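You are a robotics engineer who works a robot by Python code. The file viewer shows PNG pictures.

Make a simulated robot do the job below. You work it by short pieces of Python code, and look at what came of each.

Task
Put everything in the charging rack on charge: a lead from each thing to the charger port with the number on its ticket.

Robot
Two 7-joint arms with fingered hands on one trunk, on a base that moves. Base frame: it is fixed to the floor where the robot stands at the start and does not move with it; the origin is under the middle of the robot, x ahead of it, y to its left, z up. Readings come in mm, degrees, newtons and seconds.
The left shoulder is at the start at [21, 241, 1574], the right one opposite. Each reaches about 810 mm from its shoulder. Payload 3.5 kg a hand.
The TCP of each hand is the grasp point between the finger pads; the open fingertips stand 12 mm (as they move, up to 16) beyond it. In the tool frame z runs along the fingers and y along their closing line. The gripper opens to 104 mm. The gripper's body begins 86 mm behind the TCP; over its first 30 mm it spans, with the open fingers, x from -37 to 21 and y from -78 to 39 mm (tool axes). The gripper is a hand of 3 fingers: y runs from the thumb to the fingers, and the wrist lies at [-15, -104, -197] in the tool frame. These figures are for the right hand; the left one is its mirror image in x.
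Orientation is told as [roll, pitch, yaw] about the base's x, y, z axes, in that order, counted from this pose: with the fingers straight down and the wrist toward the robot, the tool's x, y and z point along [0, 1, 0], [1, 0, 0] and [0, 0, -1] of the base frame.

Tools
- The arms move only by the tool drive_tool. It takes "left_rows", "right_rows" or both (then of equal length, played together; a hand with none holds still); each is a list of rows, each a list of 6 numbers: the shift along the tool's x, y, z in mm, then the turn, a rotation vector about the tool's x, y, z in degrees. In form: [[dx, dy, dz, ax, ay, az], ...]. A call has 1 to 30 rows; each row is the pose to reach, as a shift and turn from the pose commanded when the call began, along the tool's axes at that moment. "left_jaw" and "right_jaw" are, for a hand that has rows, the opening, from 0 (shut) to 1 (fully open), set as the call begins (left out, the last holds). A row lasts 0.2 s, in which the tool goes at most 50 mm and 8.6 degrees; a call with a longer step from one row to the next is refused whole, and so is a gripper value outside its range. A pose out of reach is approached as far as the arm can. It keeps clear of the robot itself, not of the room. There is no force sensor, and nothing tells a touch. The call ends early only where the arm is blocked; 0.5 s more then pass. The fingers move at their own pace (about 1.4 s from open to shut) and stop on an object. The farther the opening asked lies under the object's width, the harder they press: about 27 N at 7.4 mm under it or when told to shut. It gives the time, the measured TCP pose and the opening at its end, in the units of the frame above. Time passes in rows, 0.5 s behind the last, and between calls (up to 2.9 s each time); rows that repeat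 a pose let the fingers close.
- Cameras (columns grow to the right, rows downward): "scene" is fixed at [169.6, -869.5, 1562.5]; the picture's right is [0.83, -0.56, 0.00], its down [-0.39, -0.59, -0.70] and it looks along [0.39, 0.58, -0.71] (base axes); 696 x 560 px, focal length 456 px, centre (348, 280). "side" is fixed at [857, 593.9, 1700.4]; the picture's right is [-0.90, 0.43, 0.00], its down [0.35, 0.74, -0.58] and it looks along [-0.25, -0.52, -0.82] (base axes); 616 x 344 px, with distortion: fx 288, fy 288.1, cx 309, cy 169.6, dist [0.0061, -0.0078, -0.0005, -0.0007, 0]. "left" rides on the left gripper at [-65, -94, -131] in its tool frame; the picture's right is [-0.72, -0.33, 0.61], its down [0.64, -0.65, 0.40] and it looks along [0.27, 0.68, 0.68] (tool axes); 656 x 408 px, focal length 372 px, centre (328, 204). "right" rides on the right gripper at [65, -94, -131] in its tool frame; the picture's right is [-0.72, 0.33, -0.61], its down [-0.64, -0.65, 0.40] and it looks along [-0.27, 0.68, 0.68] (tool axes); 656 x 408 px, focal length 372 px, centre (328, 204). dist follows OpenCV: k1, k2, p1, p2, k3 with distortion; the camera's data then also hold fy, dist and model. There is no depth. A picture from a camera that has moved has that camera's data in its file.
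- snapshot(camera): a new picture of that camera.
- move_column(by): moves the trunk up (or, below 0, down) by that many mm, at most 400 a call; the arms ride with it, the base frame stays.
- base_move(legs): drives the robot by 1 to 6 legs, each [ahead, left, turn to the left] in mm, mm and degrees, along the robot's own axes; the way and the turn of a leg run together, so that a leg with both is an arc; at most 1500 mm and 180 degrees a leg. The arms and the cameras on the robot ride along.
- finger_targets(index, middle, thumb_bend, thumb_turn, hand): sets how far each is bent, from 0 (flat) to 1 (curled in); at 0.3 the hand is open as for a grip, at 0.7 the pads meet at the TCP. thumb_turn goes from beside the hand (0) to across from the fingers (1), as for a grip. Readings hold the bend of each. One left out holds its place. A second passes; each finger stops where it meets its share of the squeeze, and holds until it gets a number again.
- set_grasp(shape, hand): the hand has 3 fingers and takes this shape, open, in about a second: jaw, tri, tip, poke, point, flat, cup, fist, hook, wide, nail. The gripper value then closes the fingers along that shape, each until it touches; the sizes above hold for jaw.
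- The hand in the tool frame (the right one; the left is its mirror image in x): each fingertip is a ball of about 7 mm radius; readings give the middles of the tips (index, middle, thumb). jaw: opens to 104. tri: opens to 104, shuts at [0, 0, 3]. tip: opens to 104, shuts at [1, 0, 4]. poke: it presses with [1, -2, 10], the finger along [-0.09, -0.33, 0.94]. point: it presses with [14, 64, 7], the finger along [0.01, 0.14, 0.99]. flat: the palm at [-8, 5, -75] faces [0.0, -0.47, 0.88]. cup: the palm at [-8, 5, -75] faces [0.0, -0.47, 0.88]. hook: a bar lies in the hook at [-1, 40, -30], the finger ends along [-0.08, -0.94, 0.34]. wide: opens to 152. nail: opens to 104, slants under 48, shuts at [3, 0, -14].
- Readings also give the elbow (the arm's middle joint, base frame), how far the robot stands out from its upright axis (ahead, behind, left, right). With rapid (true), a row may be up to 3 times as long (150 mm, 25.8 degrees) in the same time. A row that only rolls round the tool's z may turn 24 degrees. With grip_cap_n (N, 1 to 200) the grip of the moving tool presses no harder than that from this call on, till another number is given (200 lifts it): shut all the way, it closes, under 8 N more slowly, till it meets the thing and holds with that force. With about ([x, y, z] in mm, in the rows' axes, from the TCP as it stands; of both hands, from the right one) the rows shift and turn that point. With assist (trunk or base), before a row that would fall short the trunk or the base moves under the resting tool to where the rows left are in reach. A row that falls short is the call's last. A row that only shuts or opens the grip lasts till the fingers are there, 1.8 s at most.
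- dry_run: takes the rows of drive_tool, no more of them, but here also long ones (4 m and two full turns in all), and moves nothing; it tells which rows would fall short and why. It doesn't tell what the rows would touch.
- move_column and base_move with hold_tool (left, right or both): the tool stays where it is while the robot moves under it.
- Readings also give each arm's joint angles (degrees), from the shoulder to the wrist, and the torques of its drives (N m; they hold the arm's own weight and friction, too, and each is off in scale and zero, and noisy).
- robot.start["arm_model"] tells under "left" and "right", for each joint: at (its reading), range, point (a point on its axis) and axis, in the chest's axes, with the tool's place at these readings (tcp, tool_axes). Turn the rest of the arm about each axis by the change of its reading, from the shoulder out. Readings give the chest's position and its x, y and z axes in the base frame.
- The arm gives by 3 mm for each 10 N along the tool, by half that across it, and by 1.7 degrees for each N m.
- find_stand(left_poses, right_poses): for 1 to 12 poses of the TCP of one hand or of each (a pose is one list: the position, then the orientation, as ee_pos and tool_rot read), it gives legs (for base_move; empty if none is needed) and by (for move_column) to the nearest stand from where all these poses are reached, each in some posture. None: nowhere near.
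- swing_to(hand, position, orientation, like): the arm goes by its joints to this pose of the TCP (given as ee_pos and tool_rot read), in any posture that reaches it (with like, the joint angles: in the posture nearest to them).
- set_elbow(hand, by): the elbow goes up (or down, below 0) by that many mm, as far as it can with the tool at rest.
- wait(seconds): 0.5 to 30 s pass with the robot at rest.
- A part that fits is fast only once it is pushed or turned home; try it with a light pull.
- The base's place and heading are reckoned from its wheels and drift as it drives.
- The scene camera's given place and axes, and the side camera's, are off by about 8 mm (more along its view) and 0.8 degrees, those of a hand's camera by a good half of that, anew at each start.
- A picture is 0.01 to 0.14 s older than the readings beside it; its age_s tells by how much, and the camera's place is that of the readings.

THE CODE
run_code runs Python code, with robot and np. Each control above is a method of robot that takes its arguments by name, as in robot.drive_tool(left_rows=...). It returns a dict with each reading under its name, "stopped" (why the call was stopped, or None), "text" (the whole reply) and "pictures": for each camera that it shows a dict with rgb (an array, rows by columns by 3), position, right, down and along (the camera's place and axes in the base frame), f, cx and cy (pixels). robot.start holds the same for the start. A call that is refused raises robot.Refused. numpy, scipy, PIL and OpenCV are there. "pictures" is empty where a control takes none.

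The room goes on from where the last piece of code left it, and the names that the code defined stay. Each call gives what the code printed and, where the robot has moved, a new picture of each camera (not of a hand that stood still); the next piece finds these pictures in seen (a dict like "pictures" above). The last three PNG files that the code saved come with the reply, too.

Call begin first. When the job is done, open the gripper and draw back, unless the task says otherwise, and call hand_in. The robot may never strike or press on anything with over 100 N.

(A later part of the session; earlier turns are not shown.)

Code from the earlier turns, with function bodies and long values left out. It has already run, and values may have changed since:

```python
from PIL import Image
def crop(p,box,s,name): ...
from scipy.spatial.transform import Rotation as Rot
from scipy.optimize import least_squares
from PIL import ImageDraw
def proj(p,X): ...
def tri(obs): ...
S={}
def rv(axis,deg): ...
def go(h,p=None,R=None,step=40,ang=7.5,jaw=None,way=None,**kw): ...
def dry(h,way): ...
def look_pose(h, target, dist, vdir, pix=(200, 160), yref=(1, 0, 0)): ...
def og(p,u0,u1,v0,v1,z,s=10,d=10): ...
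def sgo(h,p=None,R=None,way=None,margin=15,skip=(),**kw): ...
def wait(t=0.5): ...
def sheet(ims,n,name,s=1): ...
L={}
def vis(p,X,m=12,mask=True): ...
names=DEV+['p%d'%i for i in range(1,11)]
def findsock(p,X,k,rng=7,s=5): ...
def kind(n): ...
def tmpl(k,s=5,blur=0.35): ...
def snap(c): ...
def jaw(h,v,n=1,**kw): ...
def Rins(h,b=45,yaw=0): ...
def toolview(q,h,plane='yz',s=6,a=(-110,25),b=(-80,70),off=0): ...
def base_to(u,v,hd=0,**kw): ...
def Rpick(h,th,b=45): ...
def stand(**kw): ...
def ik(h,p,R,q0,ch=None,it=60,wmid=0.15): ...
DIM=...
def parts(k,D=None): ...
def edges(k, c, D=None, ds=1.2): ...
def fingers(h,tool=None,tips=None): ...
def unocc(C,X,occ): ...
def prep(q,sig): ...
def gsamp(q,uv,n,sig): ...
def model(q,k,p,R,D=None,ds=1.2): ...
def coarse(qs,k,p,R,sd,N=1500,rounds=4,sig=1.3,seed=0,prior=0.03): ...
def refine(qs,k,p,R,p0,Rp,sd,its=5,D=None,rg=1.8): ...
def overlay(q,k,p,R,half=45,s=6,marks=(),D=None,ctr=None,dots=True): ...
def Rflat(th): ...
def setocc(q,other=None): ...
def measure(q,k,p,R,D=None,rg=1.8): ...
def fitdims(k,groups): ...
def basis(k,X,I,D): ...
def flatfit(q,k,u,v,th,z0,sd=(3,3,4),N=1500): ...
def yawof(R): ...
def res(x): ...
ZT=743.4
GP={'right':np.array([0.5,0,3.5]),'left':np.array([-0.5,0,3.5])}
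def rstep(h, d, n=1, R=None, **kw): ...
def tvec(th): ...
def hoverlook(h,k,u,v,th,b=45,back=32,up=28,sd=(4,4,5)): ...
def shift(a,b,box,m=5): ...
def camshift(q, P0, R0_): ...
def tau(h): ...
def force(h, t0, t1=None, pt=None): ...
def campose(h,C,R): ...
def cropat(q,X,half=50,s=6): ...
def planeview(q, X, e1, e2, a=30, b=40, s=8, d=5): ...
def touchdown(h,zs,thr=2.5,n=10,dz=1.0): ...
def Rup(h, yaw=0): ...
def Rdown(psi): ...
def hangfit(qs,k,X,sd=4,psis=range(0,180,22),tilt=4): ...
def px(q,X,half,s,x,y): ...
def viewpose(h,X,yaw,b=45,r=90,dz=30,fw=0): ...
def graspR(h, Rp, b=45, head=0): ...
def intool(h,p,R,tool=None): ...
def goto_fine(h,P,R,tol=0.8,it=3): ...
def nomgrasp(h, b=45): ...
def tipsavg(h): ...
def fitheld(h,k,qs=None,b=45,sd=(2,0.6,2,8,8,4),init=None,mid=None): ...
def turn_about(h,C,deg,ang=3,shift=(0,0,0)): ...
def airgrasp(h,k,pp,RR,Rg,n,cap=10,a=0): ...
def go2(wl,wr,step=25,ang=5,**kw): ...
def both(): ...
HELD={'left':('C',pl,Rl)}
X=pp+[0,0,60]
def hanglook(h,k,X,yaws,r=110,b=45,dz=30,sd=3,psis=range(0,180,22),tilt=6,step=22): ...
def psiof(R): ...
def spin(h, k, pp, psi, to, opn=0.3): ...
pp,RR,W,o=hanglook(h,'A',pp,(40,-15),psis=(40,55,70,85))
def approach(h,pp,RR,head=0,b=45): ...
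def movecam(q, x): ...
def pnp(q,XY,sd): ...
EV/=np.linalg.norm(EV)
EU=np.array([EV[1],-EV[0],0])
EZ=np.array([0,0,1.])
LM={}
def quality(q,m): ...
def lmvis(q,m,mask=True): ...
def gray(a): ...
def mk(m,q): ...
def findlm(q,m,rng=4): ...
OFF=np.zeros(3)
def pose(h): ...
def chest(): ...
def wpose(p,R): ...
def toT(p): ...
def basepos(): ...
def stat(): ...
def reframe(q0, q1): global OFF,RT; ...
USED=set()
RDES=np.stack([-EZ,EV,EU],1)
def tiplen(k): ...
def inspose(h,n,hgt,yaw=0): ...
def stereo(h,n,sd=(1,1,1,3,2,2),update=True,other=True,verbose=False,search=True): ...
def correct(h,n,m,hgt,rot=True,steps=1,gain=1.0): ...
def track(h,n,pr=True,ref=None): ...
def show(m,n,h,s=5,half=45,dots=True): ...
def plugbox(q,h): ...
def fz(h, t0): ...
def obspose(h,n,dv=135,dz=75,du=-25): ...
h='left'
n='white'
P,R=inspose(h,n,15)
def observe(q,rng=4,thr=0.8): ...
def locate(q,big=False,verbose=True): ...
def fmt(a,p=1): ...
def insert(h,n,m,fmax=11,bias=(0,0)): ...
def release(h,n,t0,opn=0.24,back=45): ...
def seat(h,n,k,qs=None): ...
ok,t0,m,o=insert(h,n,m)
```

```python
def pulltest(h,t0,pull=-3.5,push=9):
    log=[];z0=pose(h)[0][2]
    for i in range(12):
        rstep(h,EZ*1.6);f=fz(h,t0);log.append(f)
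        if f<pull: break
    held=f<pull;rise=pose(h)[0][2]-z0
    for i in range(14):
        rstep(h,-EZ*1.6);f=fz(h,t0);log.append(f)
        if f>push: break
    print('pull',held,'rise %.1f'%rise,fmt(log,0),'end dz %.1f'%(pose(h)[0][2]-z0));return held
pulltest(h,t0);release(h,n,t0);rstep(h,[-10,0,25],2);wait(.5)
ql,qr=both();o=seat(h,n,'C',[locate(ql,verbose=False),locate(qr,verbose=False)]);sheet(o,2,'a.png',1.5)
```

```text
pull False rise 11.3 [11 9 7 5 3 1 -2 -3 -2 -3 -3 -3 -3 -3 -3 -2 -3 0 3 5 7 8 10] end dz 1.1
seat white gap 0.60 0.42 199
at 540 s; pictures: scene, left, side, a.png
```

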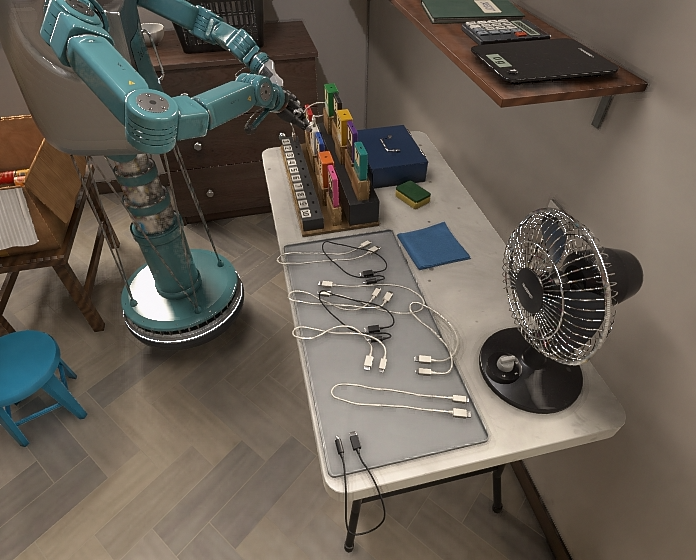

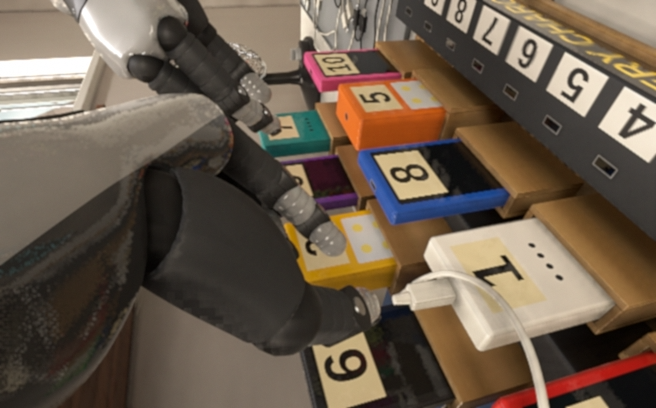

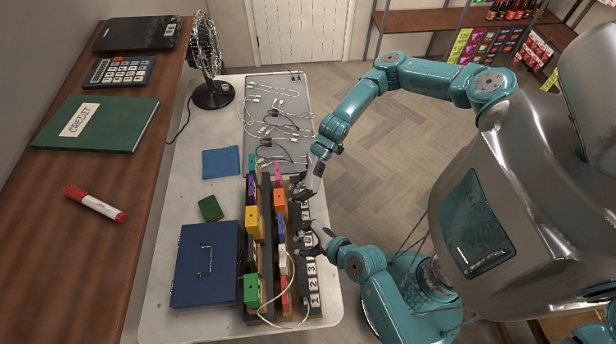

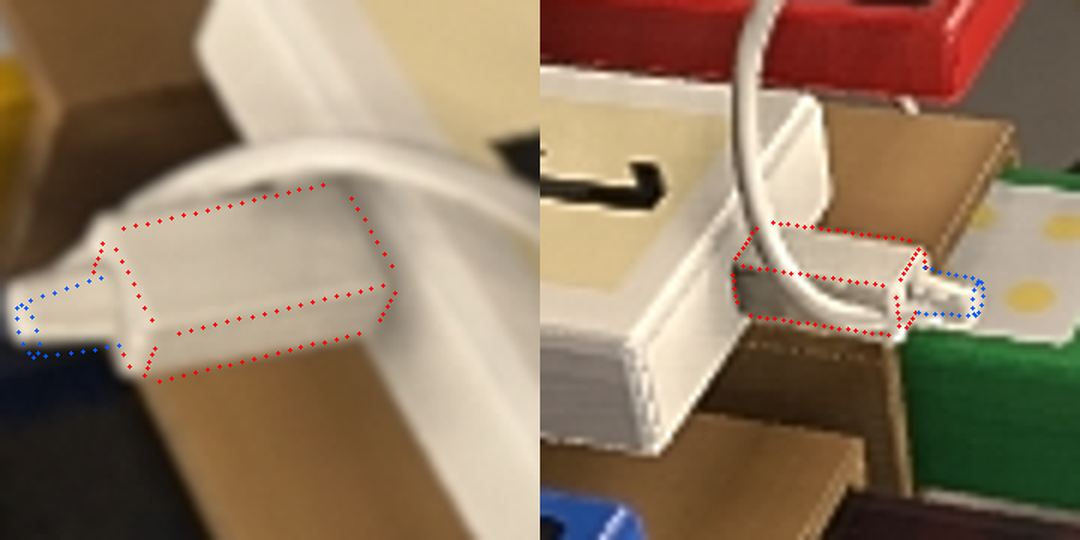

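```python
def carry(z=1100,du=440,dv=150):
    b=basepos()[0]
    return (np.array([b[0]+du,b[1]+dv,z]),Rins('left')),(np.array([b[0]+du,b[1]-dv,z]),Rins('right'))
a,b=carry();pl_,pr_=pose('left')[0],pose('right')[0]
go2([(pl_+[-30,30,70],Rins('left')),a],[(pr_+[-30,0,60],Rins('right')),b]);jaw('right',0.26)
def topview(h='right',v=580,name=None):
    p,R=look_pose(h,[640,v,860],400,[0.35,0.25 if h=='right' else -.25,-1],(170,190),(1,0.4 if h=='right' else -.4,0));sgo(h,p,R);wait(.5)
    return locate(setocc(snap(h)),verbose=False)
q=topview();crop(q,(0,0,400,408),2.2,'a.png')
sgo('right',*b);base_to(70,-330);base_to(150,-330);stat()
```

```text
go err right 3.0 0.4
base [ 151.2 -328.9] 1.1 chest [ 180.  -327.2 1264.2] t 556.6
left [ 592. -170. 1101.] rpy [ 45.   0. -90.] open 23.0 q [ 71  65 -65 137  61 -48 -30] elb [ 334.  180. 1213.]
right [ 594.5 -469.  1100.1] rpy [-45.  -0.  90.] open 24.5 q [ 65  64 -60 138  58 -51 -28] elb [ 352. -823. 1198.]
at 557 s; pictures: scene, right, left, side, a.png
```

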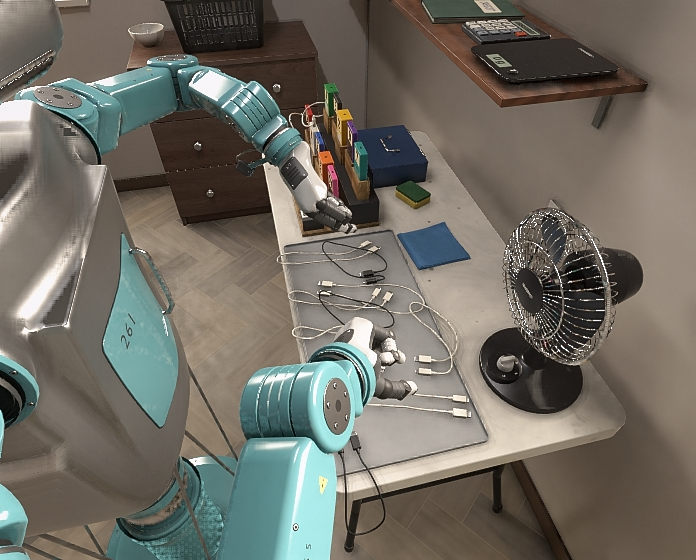

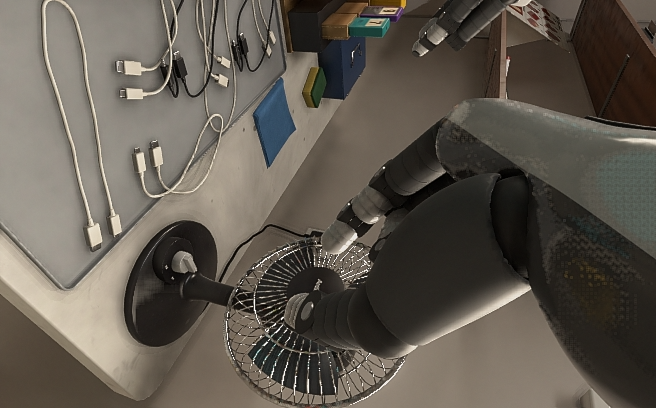

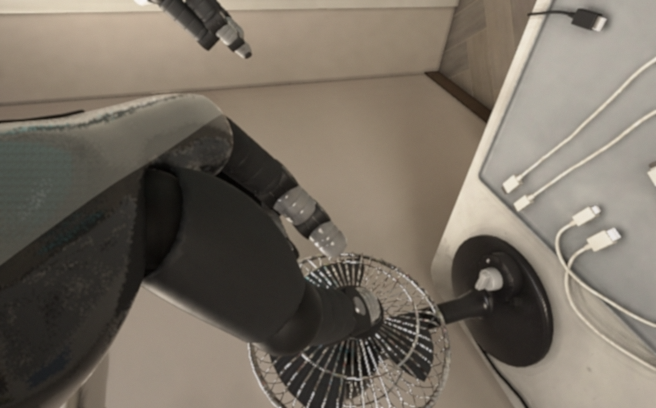

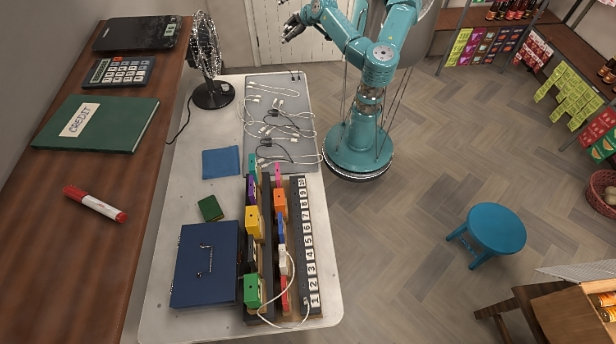

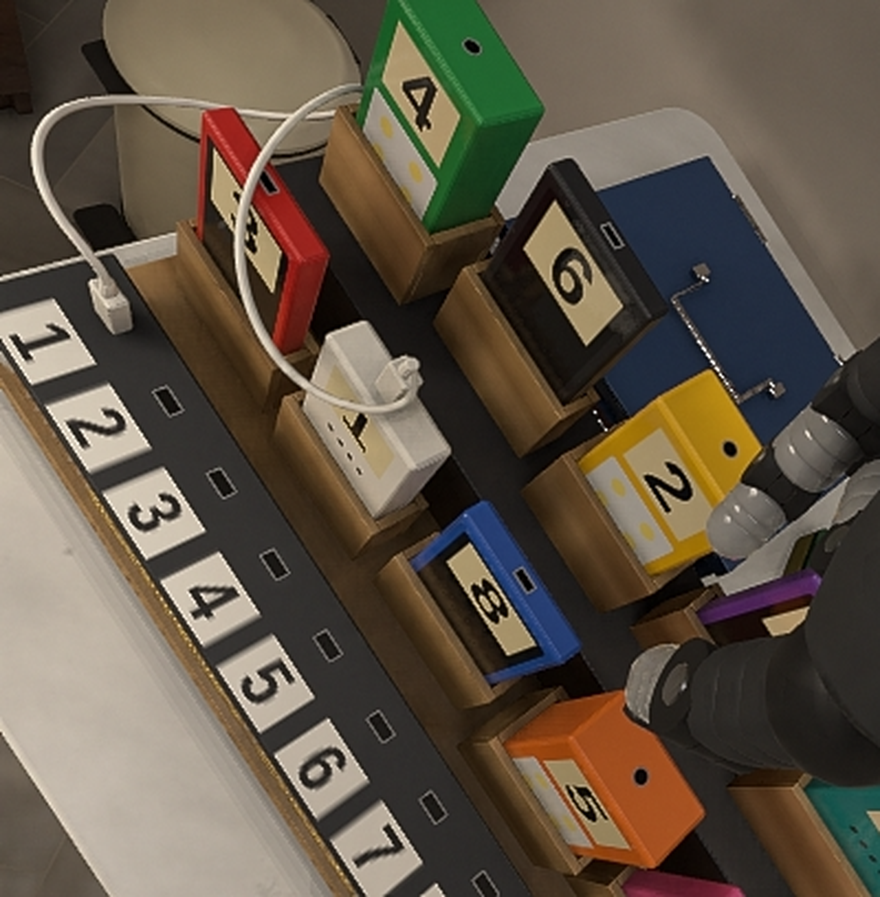

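```python
def pairfind(q,pl,rng=22):
    g=np.arange(-rng,rng+.1,0.7);D=np.array([[a,b,0] for a in g for b in g]);sc_=0
    for k,u,v,th in pl:
        p=np.array([u,v,ZT+DIM[k]['hn']]);R=Rflat(th);X,n,W,I,_=model(q,k,p,R,ds=2.2)
        sc_=sc_+(np.sqrt(np.minimum(gsamp(q,proj(q,(p+X@R.T)[None]+D[:,None]),n[None],1.2),40))*W).sum(1)/W.sum()
    i=np.argmax(sc_);return D[i],sc_[i]/len(pl)
def survey(h,pl,b=30,back=45,up=95,adopt=True):
    global OFF
    k,u,v,th=pl[0];R=Rpick(h,th,b);P=np.array([u,v,ZT+up])-(back+up*0.35)*tvec(th)+R[:,1]*-25
    sgo(h,P,R);wait(.5);q=setocc(snap(h));d,s_=pairfind(q,pl);print('offset',d,round(s_,2));out=[];o=[]
    for k,u,v,th in pl:
        p,Rp,s_,inf=flatfit(q,k,u+d[0],v+d[1],th,ZT,(1.5,1.5,4));o.append(overlay(q,k,p,Rp,45,5));print(k,p,round(yawof(Rp),1),round(s_,2),inf['rms'])
        out.append((k,p[0]-d[0]*adopt,p[1]-d[1]*adopt,yawof(Rp)))
    if adopt: OFF=OFF-d
    return out,o
out,o=survey('right',[('A',555,-382.6,92),('R',524,-383.9,92)]);sheet(o,2,'a.png')
```

```text
offset [ 3.2 -0.3  0. ] 4.05
A [ 558.1 -382.5  747.9] 93.0 4.87 0.21
R [ 527.  -384.3  749.3] 92.3 4.66 0.21
at 561 s; pictures: scene, right, side, a.png
```

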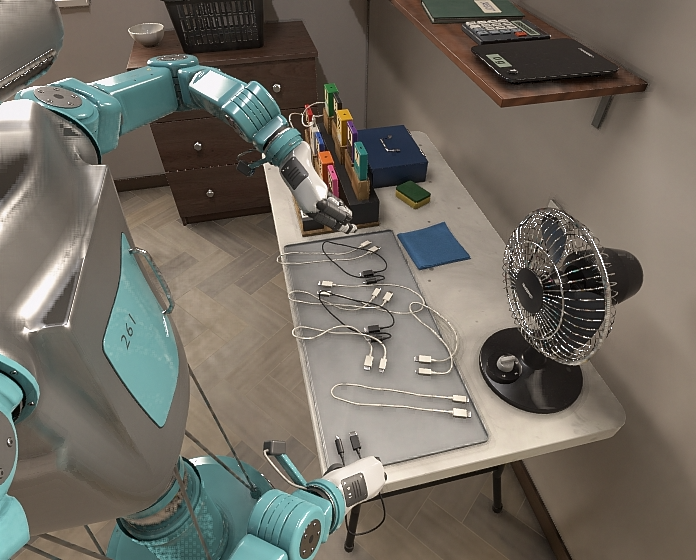

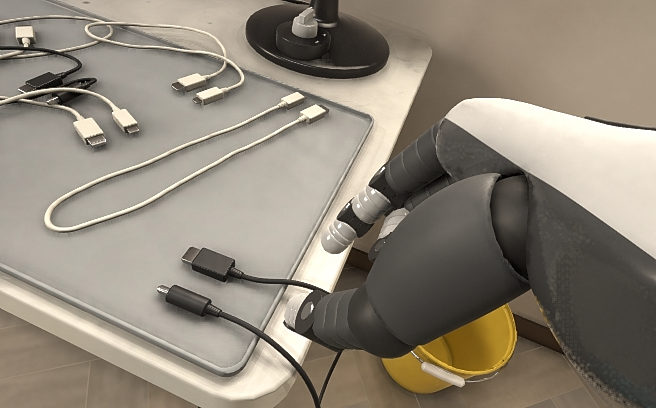

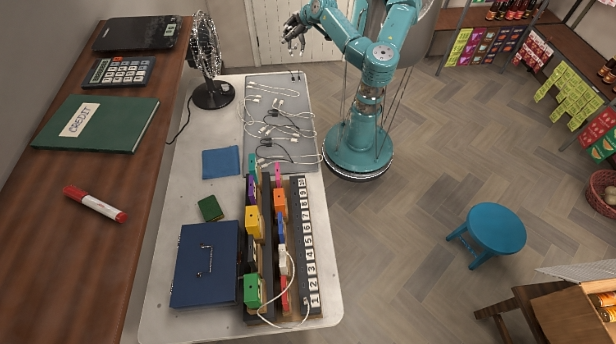

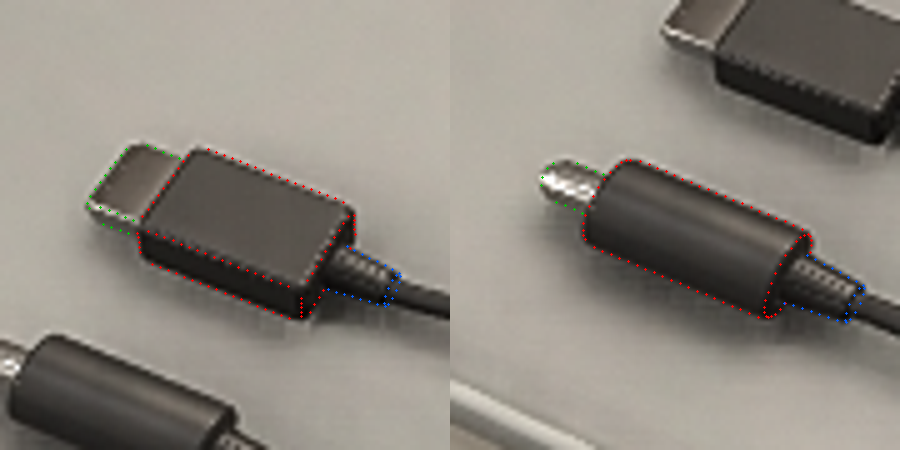

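```python
def touchdown(h,t0,thr=3.5,n=10,dz=1.2):
    for i in range(n):
        rstep(h,[0,0,-dz]);f=fz(h,t0)
        if f>thr: break
    return f
def pick(h,k,u,v,th,b=45,nb=0,cap=9,a=-1,press=4.5):
    # nb: the neighbouring plug lies on the thumb's side (-1), the index's (+1) or nowhere (0)
    w=2*DIM[k]['hw'];op=w+(11 if nb else 8);jaw(h,op/104)
    q1,p,Rp=hoverlook(h,k,u,v,th,b,back=30,up=28,sd=(2,2,3))
    q2,p,Rp=hoverlook(h,k,p[0],p[1],yawof(Rp),b,back=16,up=15,sd=(1,1,1));o=[overlay(q2,k,p,Rp,50,4)]
    R=Rpick(h,yawof(Rp),b);tgt=np.array([p[0],p[1],ZT+7])+a*Rp[:,0]-R@GP[h];y=R[:,1];bias=-nb*3.2*y
    rstep(h,tgt+bias+[0,0,15]-pose(h)[0],2,R);rstep(h,tgt+bias+[0,0,7.5]-pose(h)[0],2);t0=tau(h)
    f=touchdown(h,t0,2.5);print('touch',fmt(pose(h)[0]-tgt),round(f,1))
    if nb:
        rstep(h,nb*5.5*y+[0,0,0.8],3);rstep(h,-nb*2.3*y,1)
    f=touchdown(h,t0,press,6,1.0);print('touch',fmt(pose(h)[0]-tgt),round(f,1));o.append(cropat(snap(h),p,50,4))
    jaw(h,0,n=3,grip_cap_n=cap);rstep(h,[0,0,14],4);wait(.5);print(S[h+'_opening'],S[h+'_fingertips'])
    N=nomgrasp(h,b);pl,Rl,oo=fitheld(h,k,b=b,init=(GP[h]+N@[-a,0,5],N),sd=(1.5,.7,1.2,6,6,4));HELD[h]=(k,pl,Rl)
    return o+[oo[0].resize((400,400))]
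o=pick('right',*out[0],nb=-1);sheet(o,3,'a.png')
```

```text
plug [ 554.7 -384.3  747.9] 92.8 4.78 0.28 96
plug [ 554.7 -384.   747.9] 92.1 4.7 0.26 88
touch [4.5 0.4 3.0] 5.8
touch [-0.0 0.4 4.1] 7.3
9.2 [[0.9, 10.6, 3.4], [-9.6, -3.1, -55.7], [0.4, -16.3, 2.5]]
held right offs(a,w,n) [-0.6 -1.3  5.7] rot [-5.5  0.2 -2.3] 5.19 0.28 50 [0.3 0.5 0.6 2.4 1.  0.7]
at 575 s; pictures: scene, right, side, a.png
```

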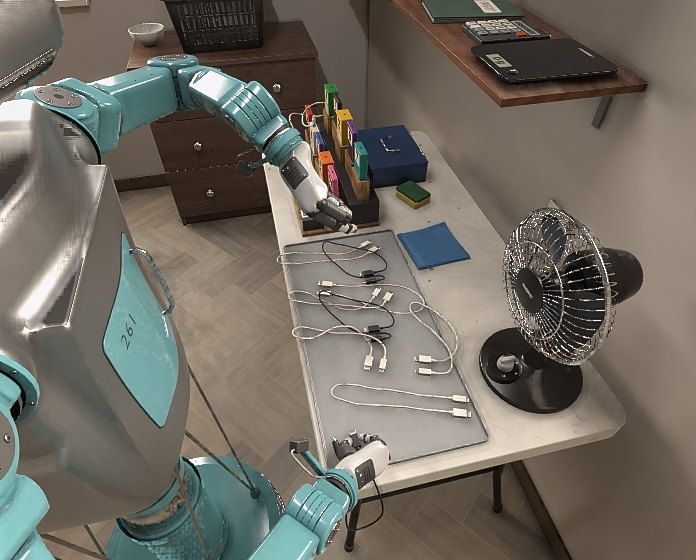

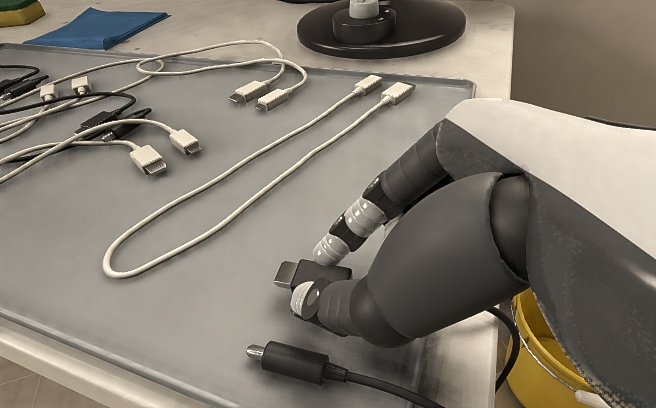

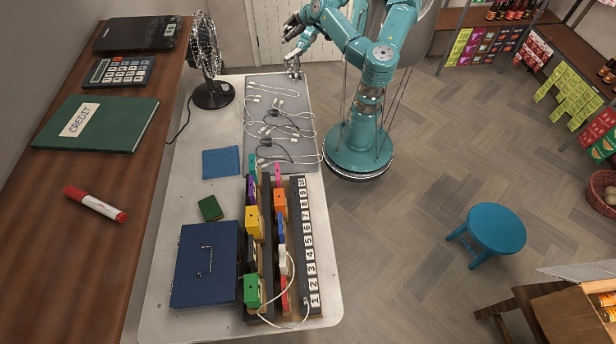

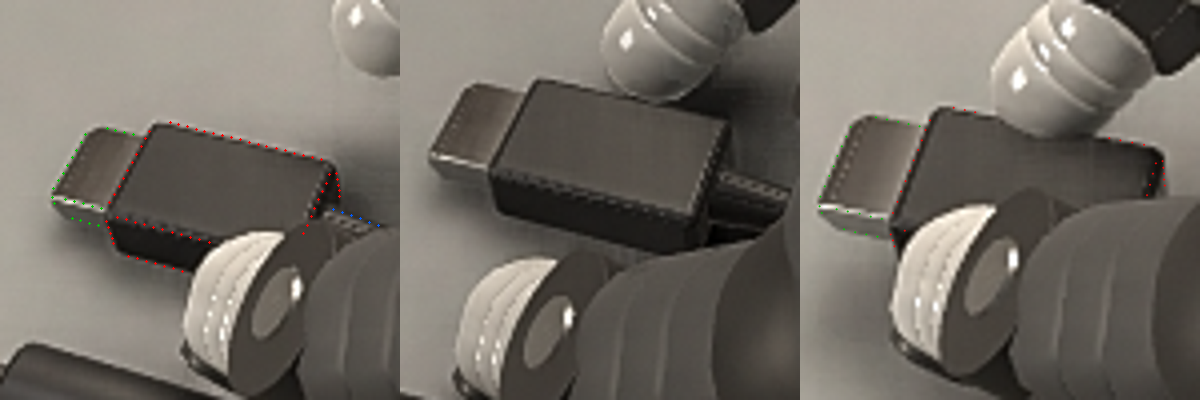

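```python
def hangviews(h,X,yaws,r=125,dz=25,b=45):
    W=[]
    for i,y in enumerate(yaws):
        way=[viewpose(h,X,y,b,r,dz)] if i==0 else [viewpose(h,X,(y+yaws[i-1])/2,b,r,dz),viewpose(h,X,y,b,r,dz)]
        sgo(h,way=way,step=22);wait(1);W.append(setocc(snap(h)))
    return W
def showW(W,X,name='a.png'):
    o=[]
    for q in W:
        c=proj(q,X).astype(int);x0,y0=int(c[0])-90,int(c[1])-80
        im=Image.fromarray(q['rgb']).crop((x0,y0,x0+180,y0+160)).resize((540,480),Image.BICUBIC);dr=ImageDraw.Draw(im)
        for x in range((x0//20+1)*20,x0+180,20): dr.text(((x-x0)*3-8,0),str(x),fill=(255,0,0));dr.line([(x-x0)*3,10,(x-x0)*3,16],fill=(255,0,0))
        for y in range((y0//20+1)*20,y0+160,20): dr.text((8,(y-y0)*3-5),str(y),fill=(255,0,0));dr.line([0,(y-y0)*3,6,(y-y0)*3],fill=(255,0,0))
        q['org']=(x0,y0);o.append(im)
    sheet(o,len(o),name)
def clickW(W,*xy): return tri([(q,q['org'][0]+(x-540*i)/3,q['org'][1]+y/3) for i,(q,(x,y)) in enumerate(zip(W,xy))])
sgo('left',[560,-60,1020],Rins('left'))
way=[([570,-360,830],pose('right')[1]),([575,-340,1100],Rpick('right',80,70)),([560,-340,1280],Rpick('right',70,80)),([600,-300,1460],Rpick('right',70,80))]
print(dry('right',way));go('right',way=way,step=16,ang=5);wait(2);print(S['right_opening'])
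X=np.array([592,-325,960.]);W=hangviews('left',X,(15,-40));showW(W,X)
```

```text
right hand would fall short: row 3, 4 (row 3: joint 4 at its end (1 is at the shoulder); short by 111.0 mm and 9.0 degrees; another posture of the arm reaches the last pose; with assist the robot looks for a place from which the rows are in reach)
right fingertips at the last pose, as now bent (base frame): [[448.0, -490.0, 1460.0], [396.0, -527.0, 1461.0], [427.0, -474.0, 1460.0]]
Traceback (most recent call last):
  File "code86", line 20, in <module>
    print(dry('right',way));go('right',way=way,step=16,ang=5);wait(2);print(S['right_opening'])
                            ~~^^^^^^^^^^^^^^^^^^^^^^^^^^^^^^^
  File "code4", line 41, in go
    r=upd(robot.drive_tool(**a,**kw)); ps=ps[30:]
          ~~~~~~~~~~~~~~~~^^^^^^^^^^
Refused: row 1 steps farther than a row can; nothing moved
at 582 s; pictures: scene, right, left, side
```

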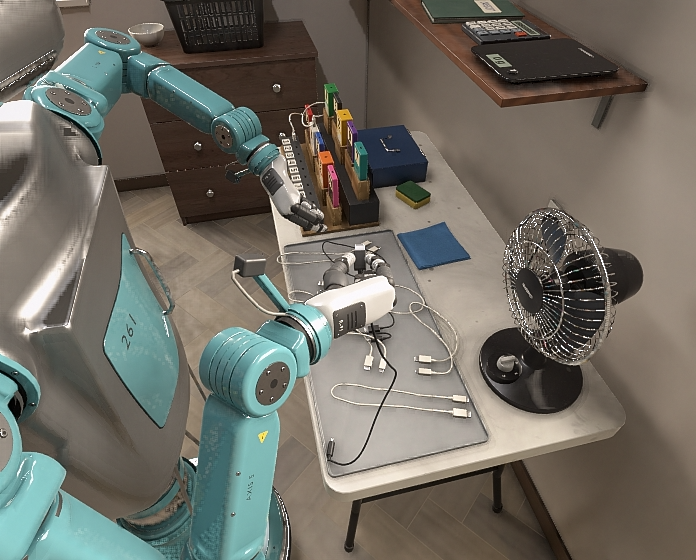

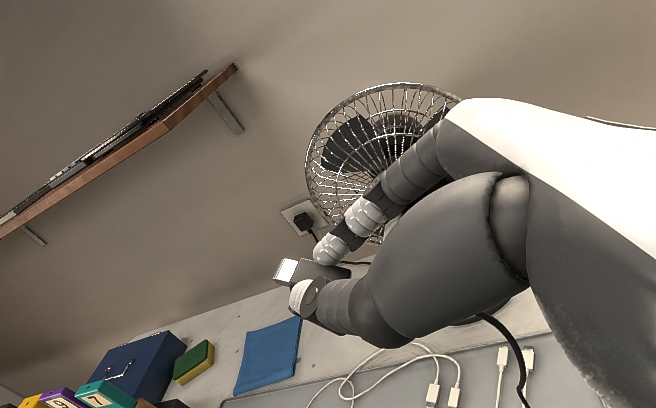

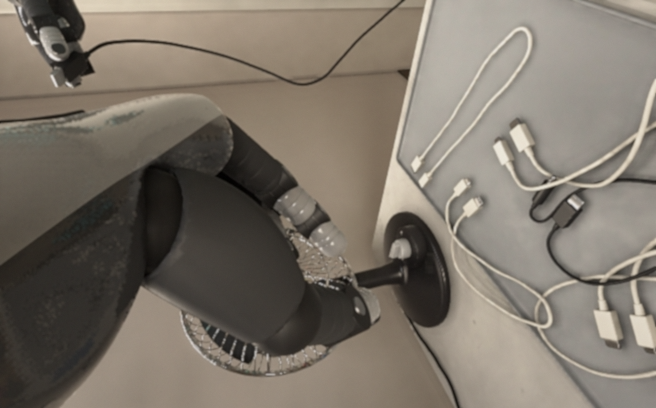

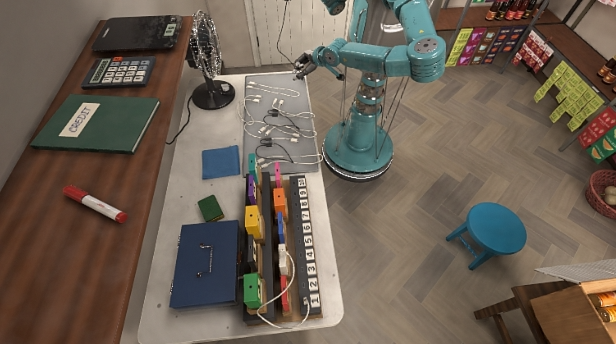

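```python
def chk(h,way):
    t=dry(h,way if len(way)<=30 else way[::int(np.ceil(len(way)/29))]+[way[-1]])
    if 'every row is in reach' not in t: raise Exception(t.split('\n')[0])
def cgo(h,way,**kw):
    way=[(np.array(p,float),R) for p,R in way];chk(h,way);return sgo(h,way=way,**kw)
stat()
cgo('right',[([670,-320,1250],Rpick('right',70,80)),([670,-300,1460],Rpick('right',70,80))],step=14);wait(2);print(S['right_opening'])
X=np.array([662,-325,960.]);W=hangviews('left',X,(15,-40));showW(W,X)
```

```text
base [ 148.2 -328.7] 1.1 chest [ 177.4 -326.5 1264.5] t 582.2
left [ 558.2  -58.5 1021.2] rpy [ 45.   0. -90.] open 23.0 q [ 57  89 -73 133  79 -20 -63] elb [ 223.  216. 1251.]
right [ 569.1 -338.4 1168.9] rpy [ 74.  -0. -14.] open 10.0 q [ 23  19 -27 144  20 -70  94] elb [ 317. -654.  995.]
10.0
go err left 3.1 0.3
at 597 s; pictures: scene, right, left, side, a.png
```

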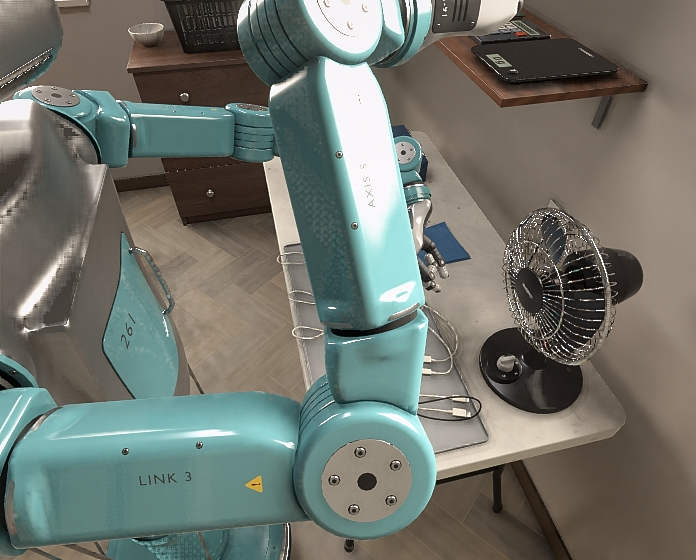

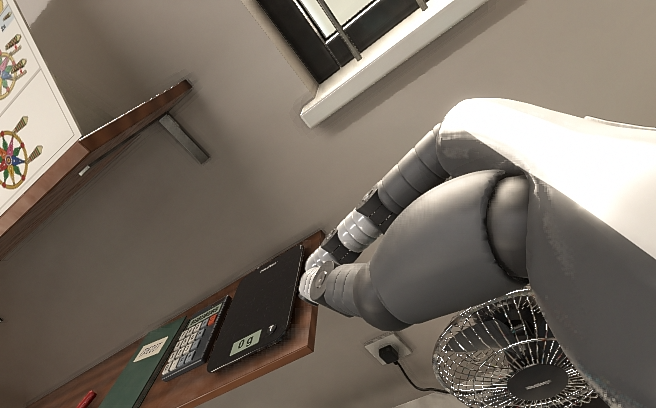

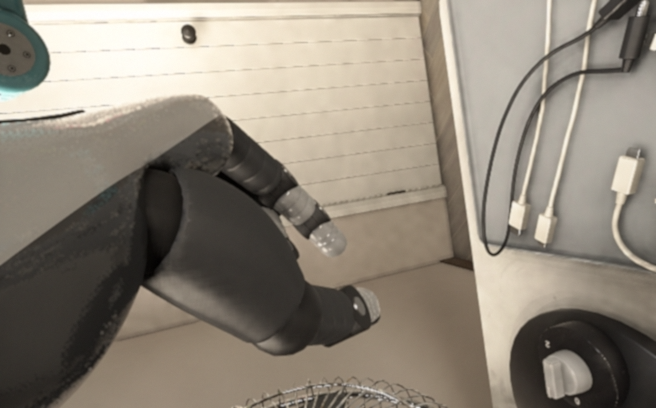

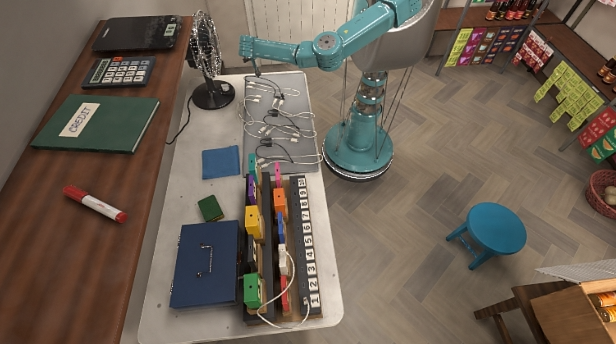

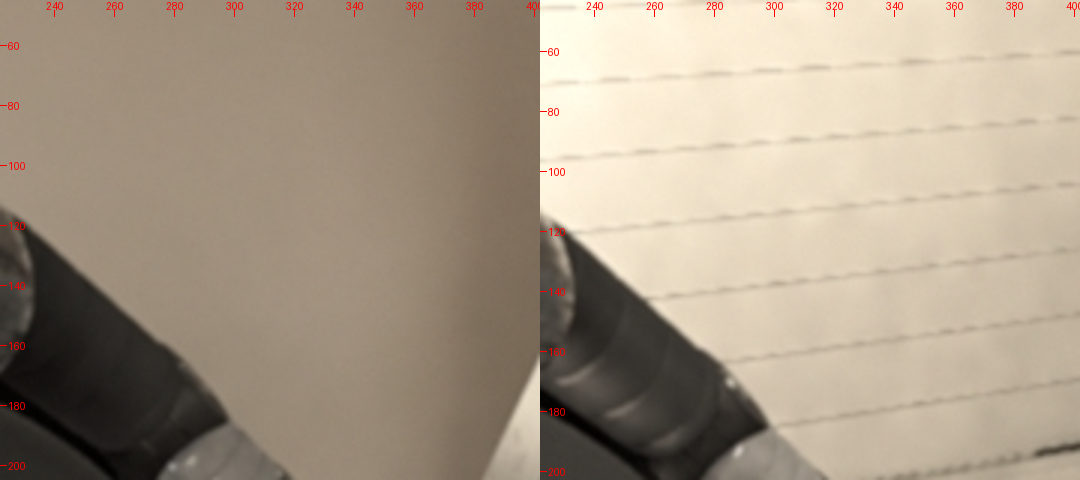

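```python
jaw('right',0.26)
cgo('left',[([640,-120,1020],Rins('left',45,-20)),([560,0,1020],Rins('left'))])
def traymap(h,u,v,u0,u1,v0,v1,dist=380,s=2.5):
    p,R=look_pose(h,[u,v,750],dist,[0.3,0.15 if h=='right' else -.15,-1],(175,190),(1,0.3 if h=='right' else -.3,0));cgo(h,[(p,R)]);wait(.5);q=setocc(snap(h))
    return q,og(q,u0,u1,v0,v1,751,s,20)
cgo('right',[([680,-380,1250],Rpick('right',80,50)),([620,-400,1050],Rpick('right',90,10))])
q,im=traymap('right',660,-330,480,860,-470,-130);im.save('a.png')
```

```text
go err left 3.6 0.3
at 606 s; pictures: scene, right, left, side, a.png
```

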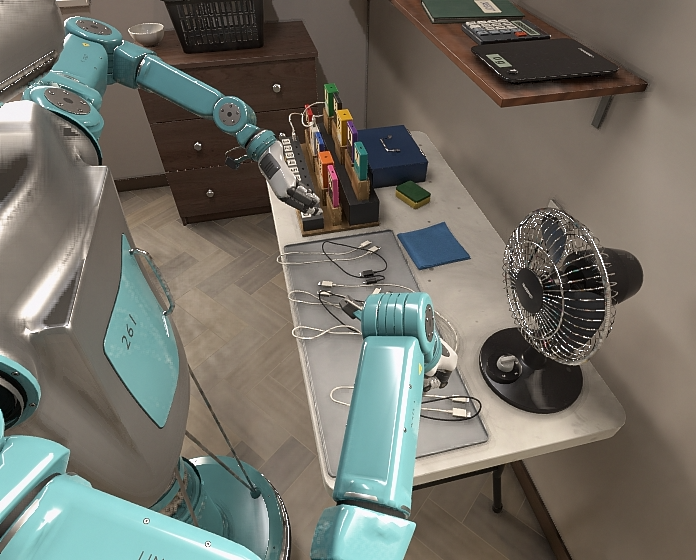

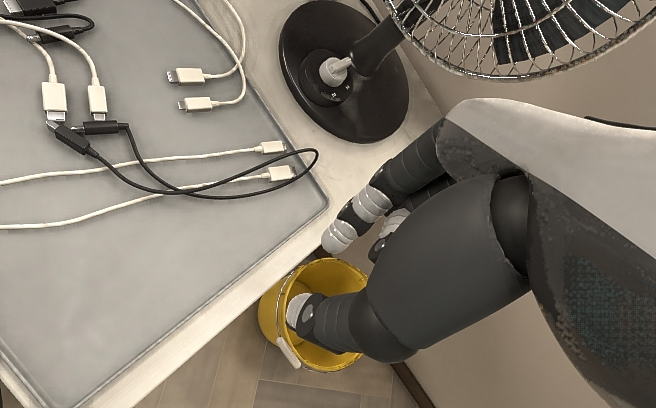

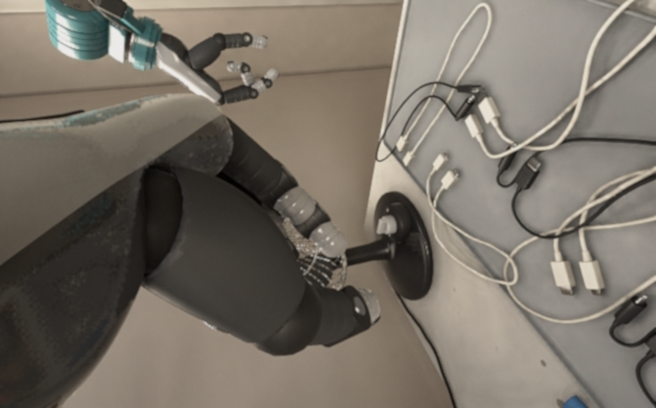

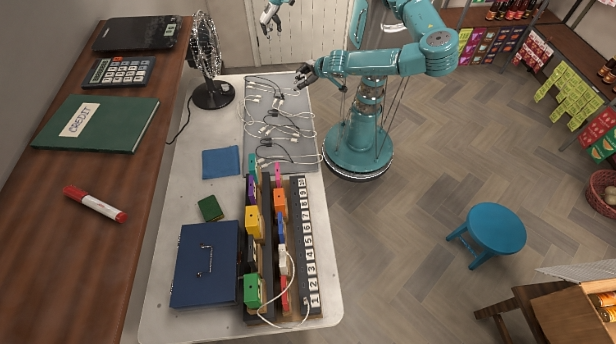

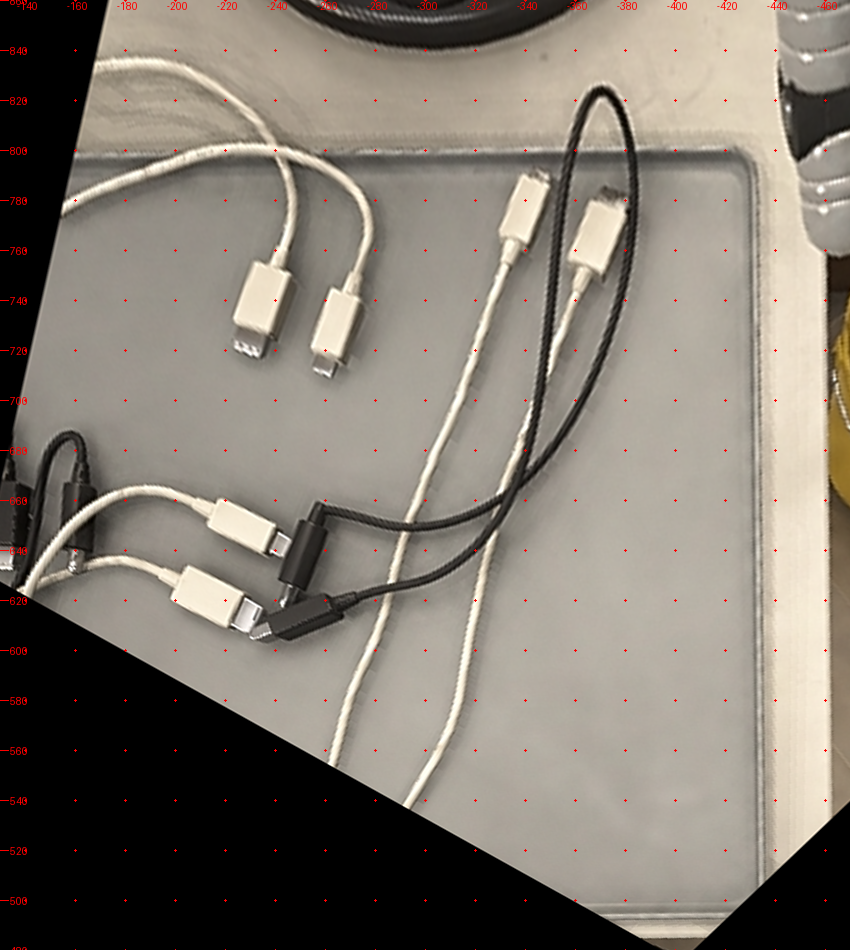

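```python
h='right';jaw(h,0.2);th=115;R=Rpick(h,th,0);X=np.array([613,-252,ZT+7.9]);W=[]
for back,up,yy in((35,40,0),(20,35,-40)):
    cgo(h,[(X-back*tvec(th)+[0,0,up],Rpick(h,th+yy,0))],margin=8,skip=('table',));wait(.5);W.append(setocc(snap(h)))
Rp=Rflat(th)@rv([1,0,0],90);sd=[2,1,2,8,5,3]
p,Rp2,s_=coarse(W,'A',X,Rp,sd,N=4000,rounds=5);p,Rp2,inf=refine(W,'A',p,Rp2,X,Rp,sd);print(p,yawof(Rp2),inf)
sheet([overlay(q,'A',p,Rp2,55,5) for q in W],2,'a.png')
```

```text
go err right 3.3 0.3
[ 613.8 -253.4  754.3] 111.97971190277218 {'rms': 0.37, 'n': 243, 'x': array([-1.6,  3. ,  0.2, -2.1, -3. ,  0.2]), 'sd': array([0.1, 0.2, 0.1, 0.4, 0.3, 0.7])}
at 611 s; pictures: scene, right, side, a.png
```

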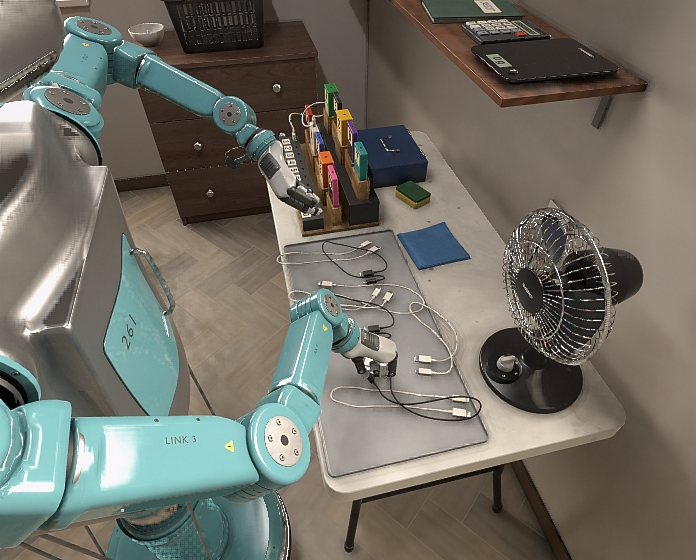

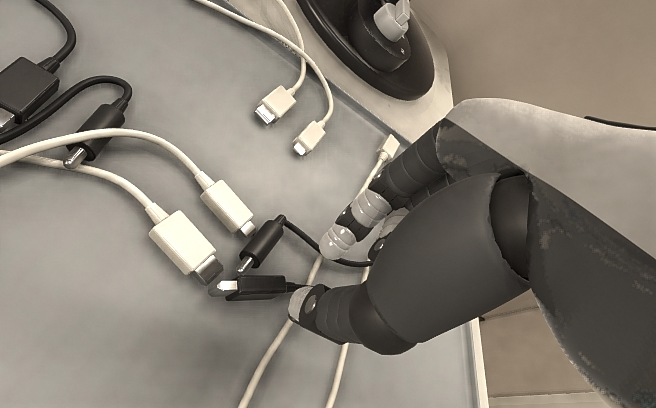

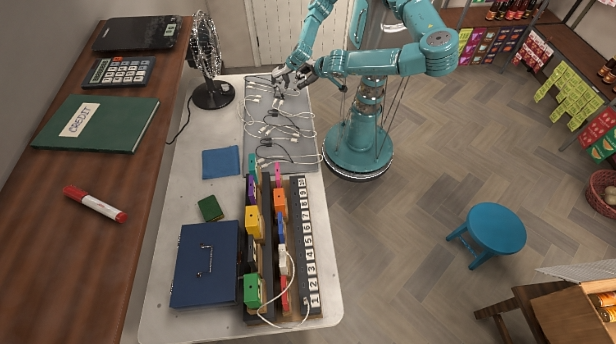

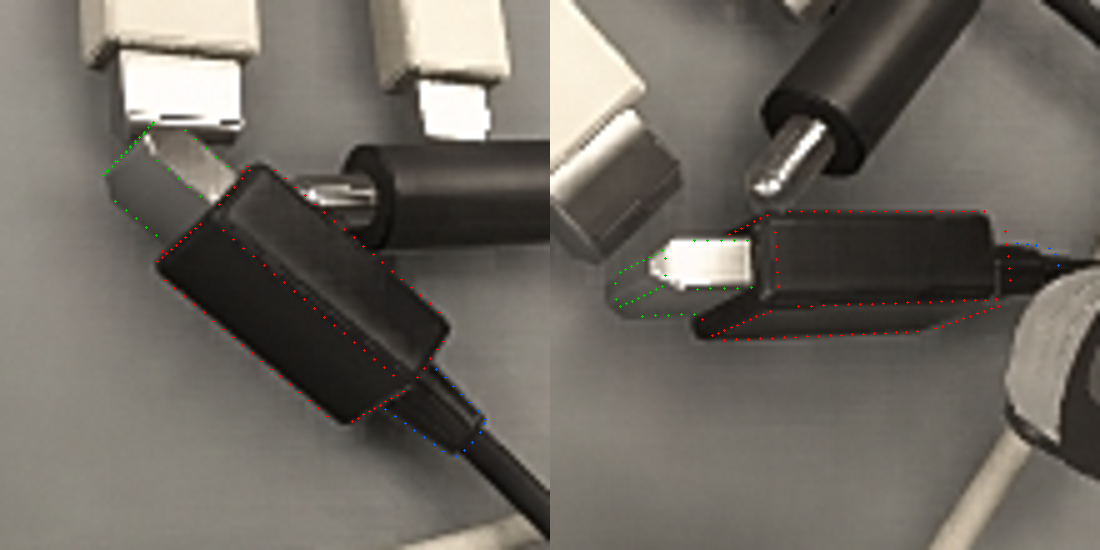

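```python
th=yawof(Rp2);t=tvec(th);R=Rpick(h,th,0);c=np.array([p[0],p[1],ZT+13.5])-R@GP[h]
go(h,c-20*t+[0,0,22],R);goto_fine(h,c-20*t+[0,0,14],R,it=1);rstep(h,c-20*t-pose(h)[0],3);t0=tau(h)
rstep(h,16*t,5);print(fz(h,t0));f=touchdown(h,t0,2.5,4);print(pose(h)[0]-c,f);o=[cropat(snap(h),p,60,4)]
jaw(h,0,n=3,grip_cap_n=8);rstep(h,[0,0,25],5);wait(.5);print(S['right_opening'],S['right_fingertips']);o.append(cropat(snap(h),pose(h)[0],60,4));sheet(o,2,'a.png')
```

```text
0.36280538169938065
[ 2.1 -5.2 -3.8] 1.2689310256329398
7.1 [[0.7, 8.5, 3.9], [-8.9, -2.7, -57.6], [-0.3, -9.6, 2.9]]
at 621 s; pictures: scene, right, side, a.png
```

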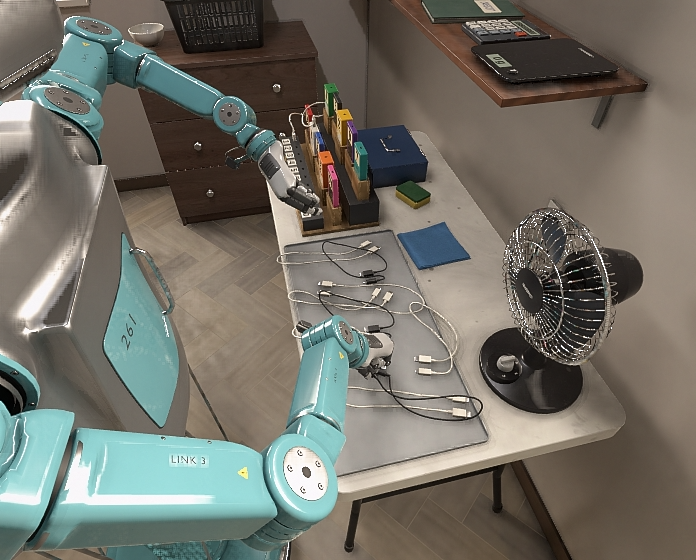

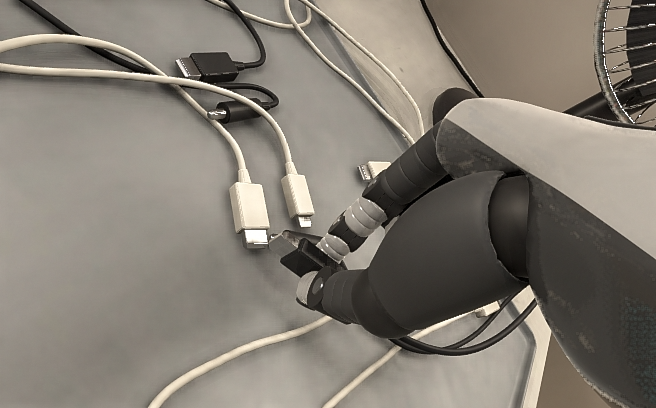

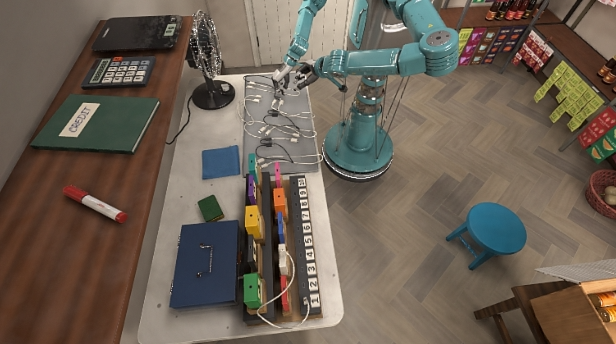

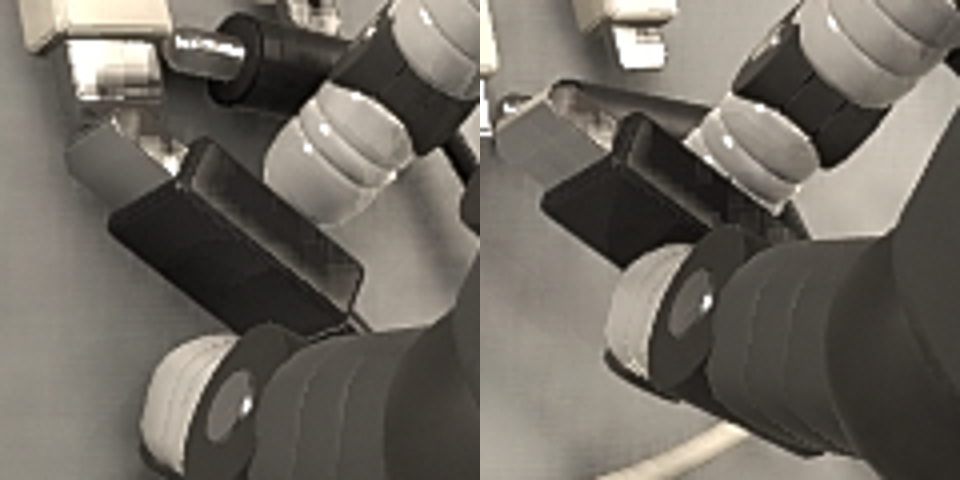

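```python
def hoist(h,u=665,v=-320,z=1460,yaw=30):
    s=1 if h=='right' else -1;p,R=pose(h);Ru=Rup(h,-s*yaw)
    cgo(h,[(p+[0,0,70],R),([(p[0]+u)/2,(p[1]+v)/2,1050],Rpick(h,s*(90-yaw),70)),([u,v,1220],Ru),([u,v,z],Ru)],step=16,ang=5);wait(2);print(S[h+'_opening'])
    return np.array([u,v,z-523.])
X=hoist('right');W=hangviews('left',X,(15,-40));showW(W,X)
```

```text
6.8
go err left 3.8 0.3
at 641 s; pictures: scene, right, left, side, a.png
```

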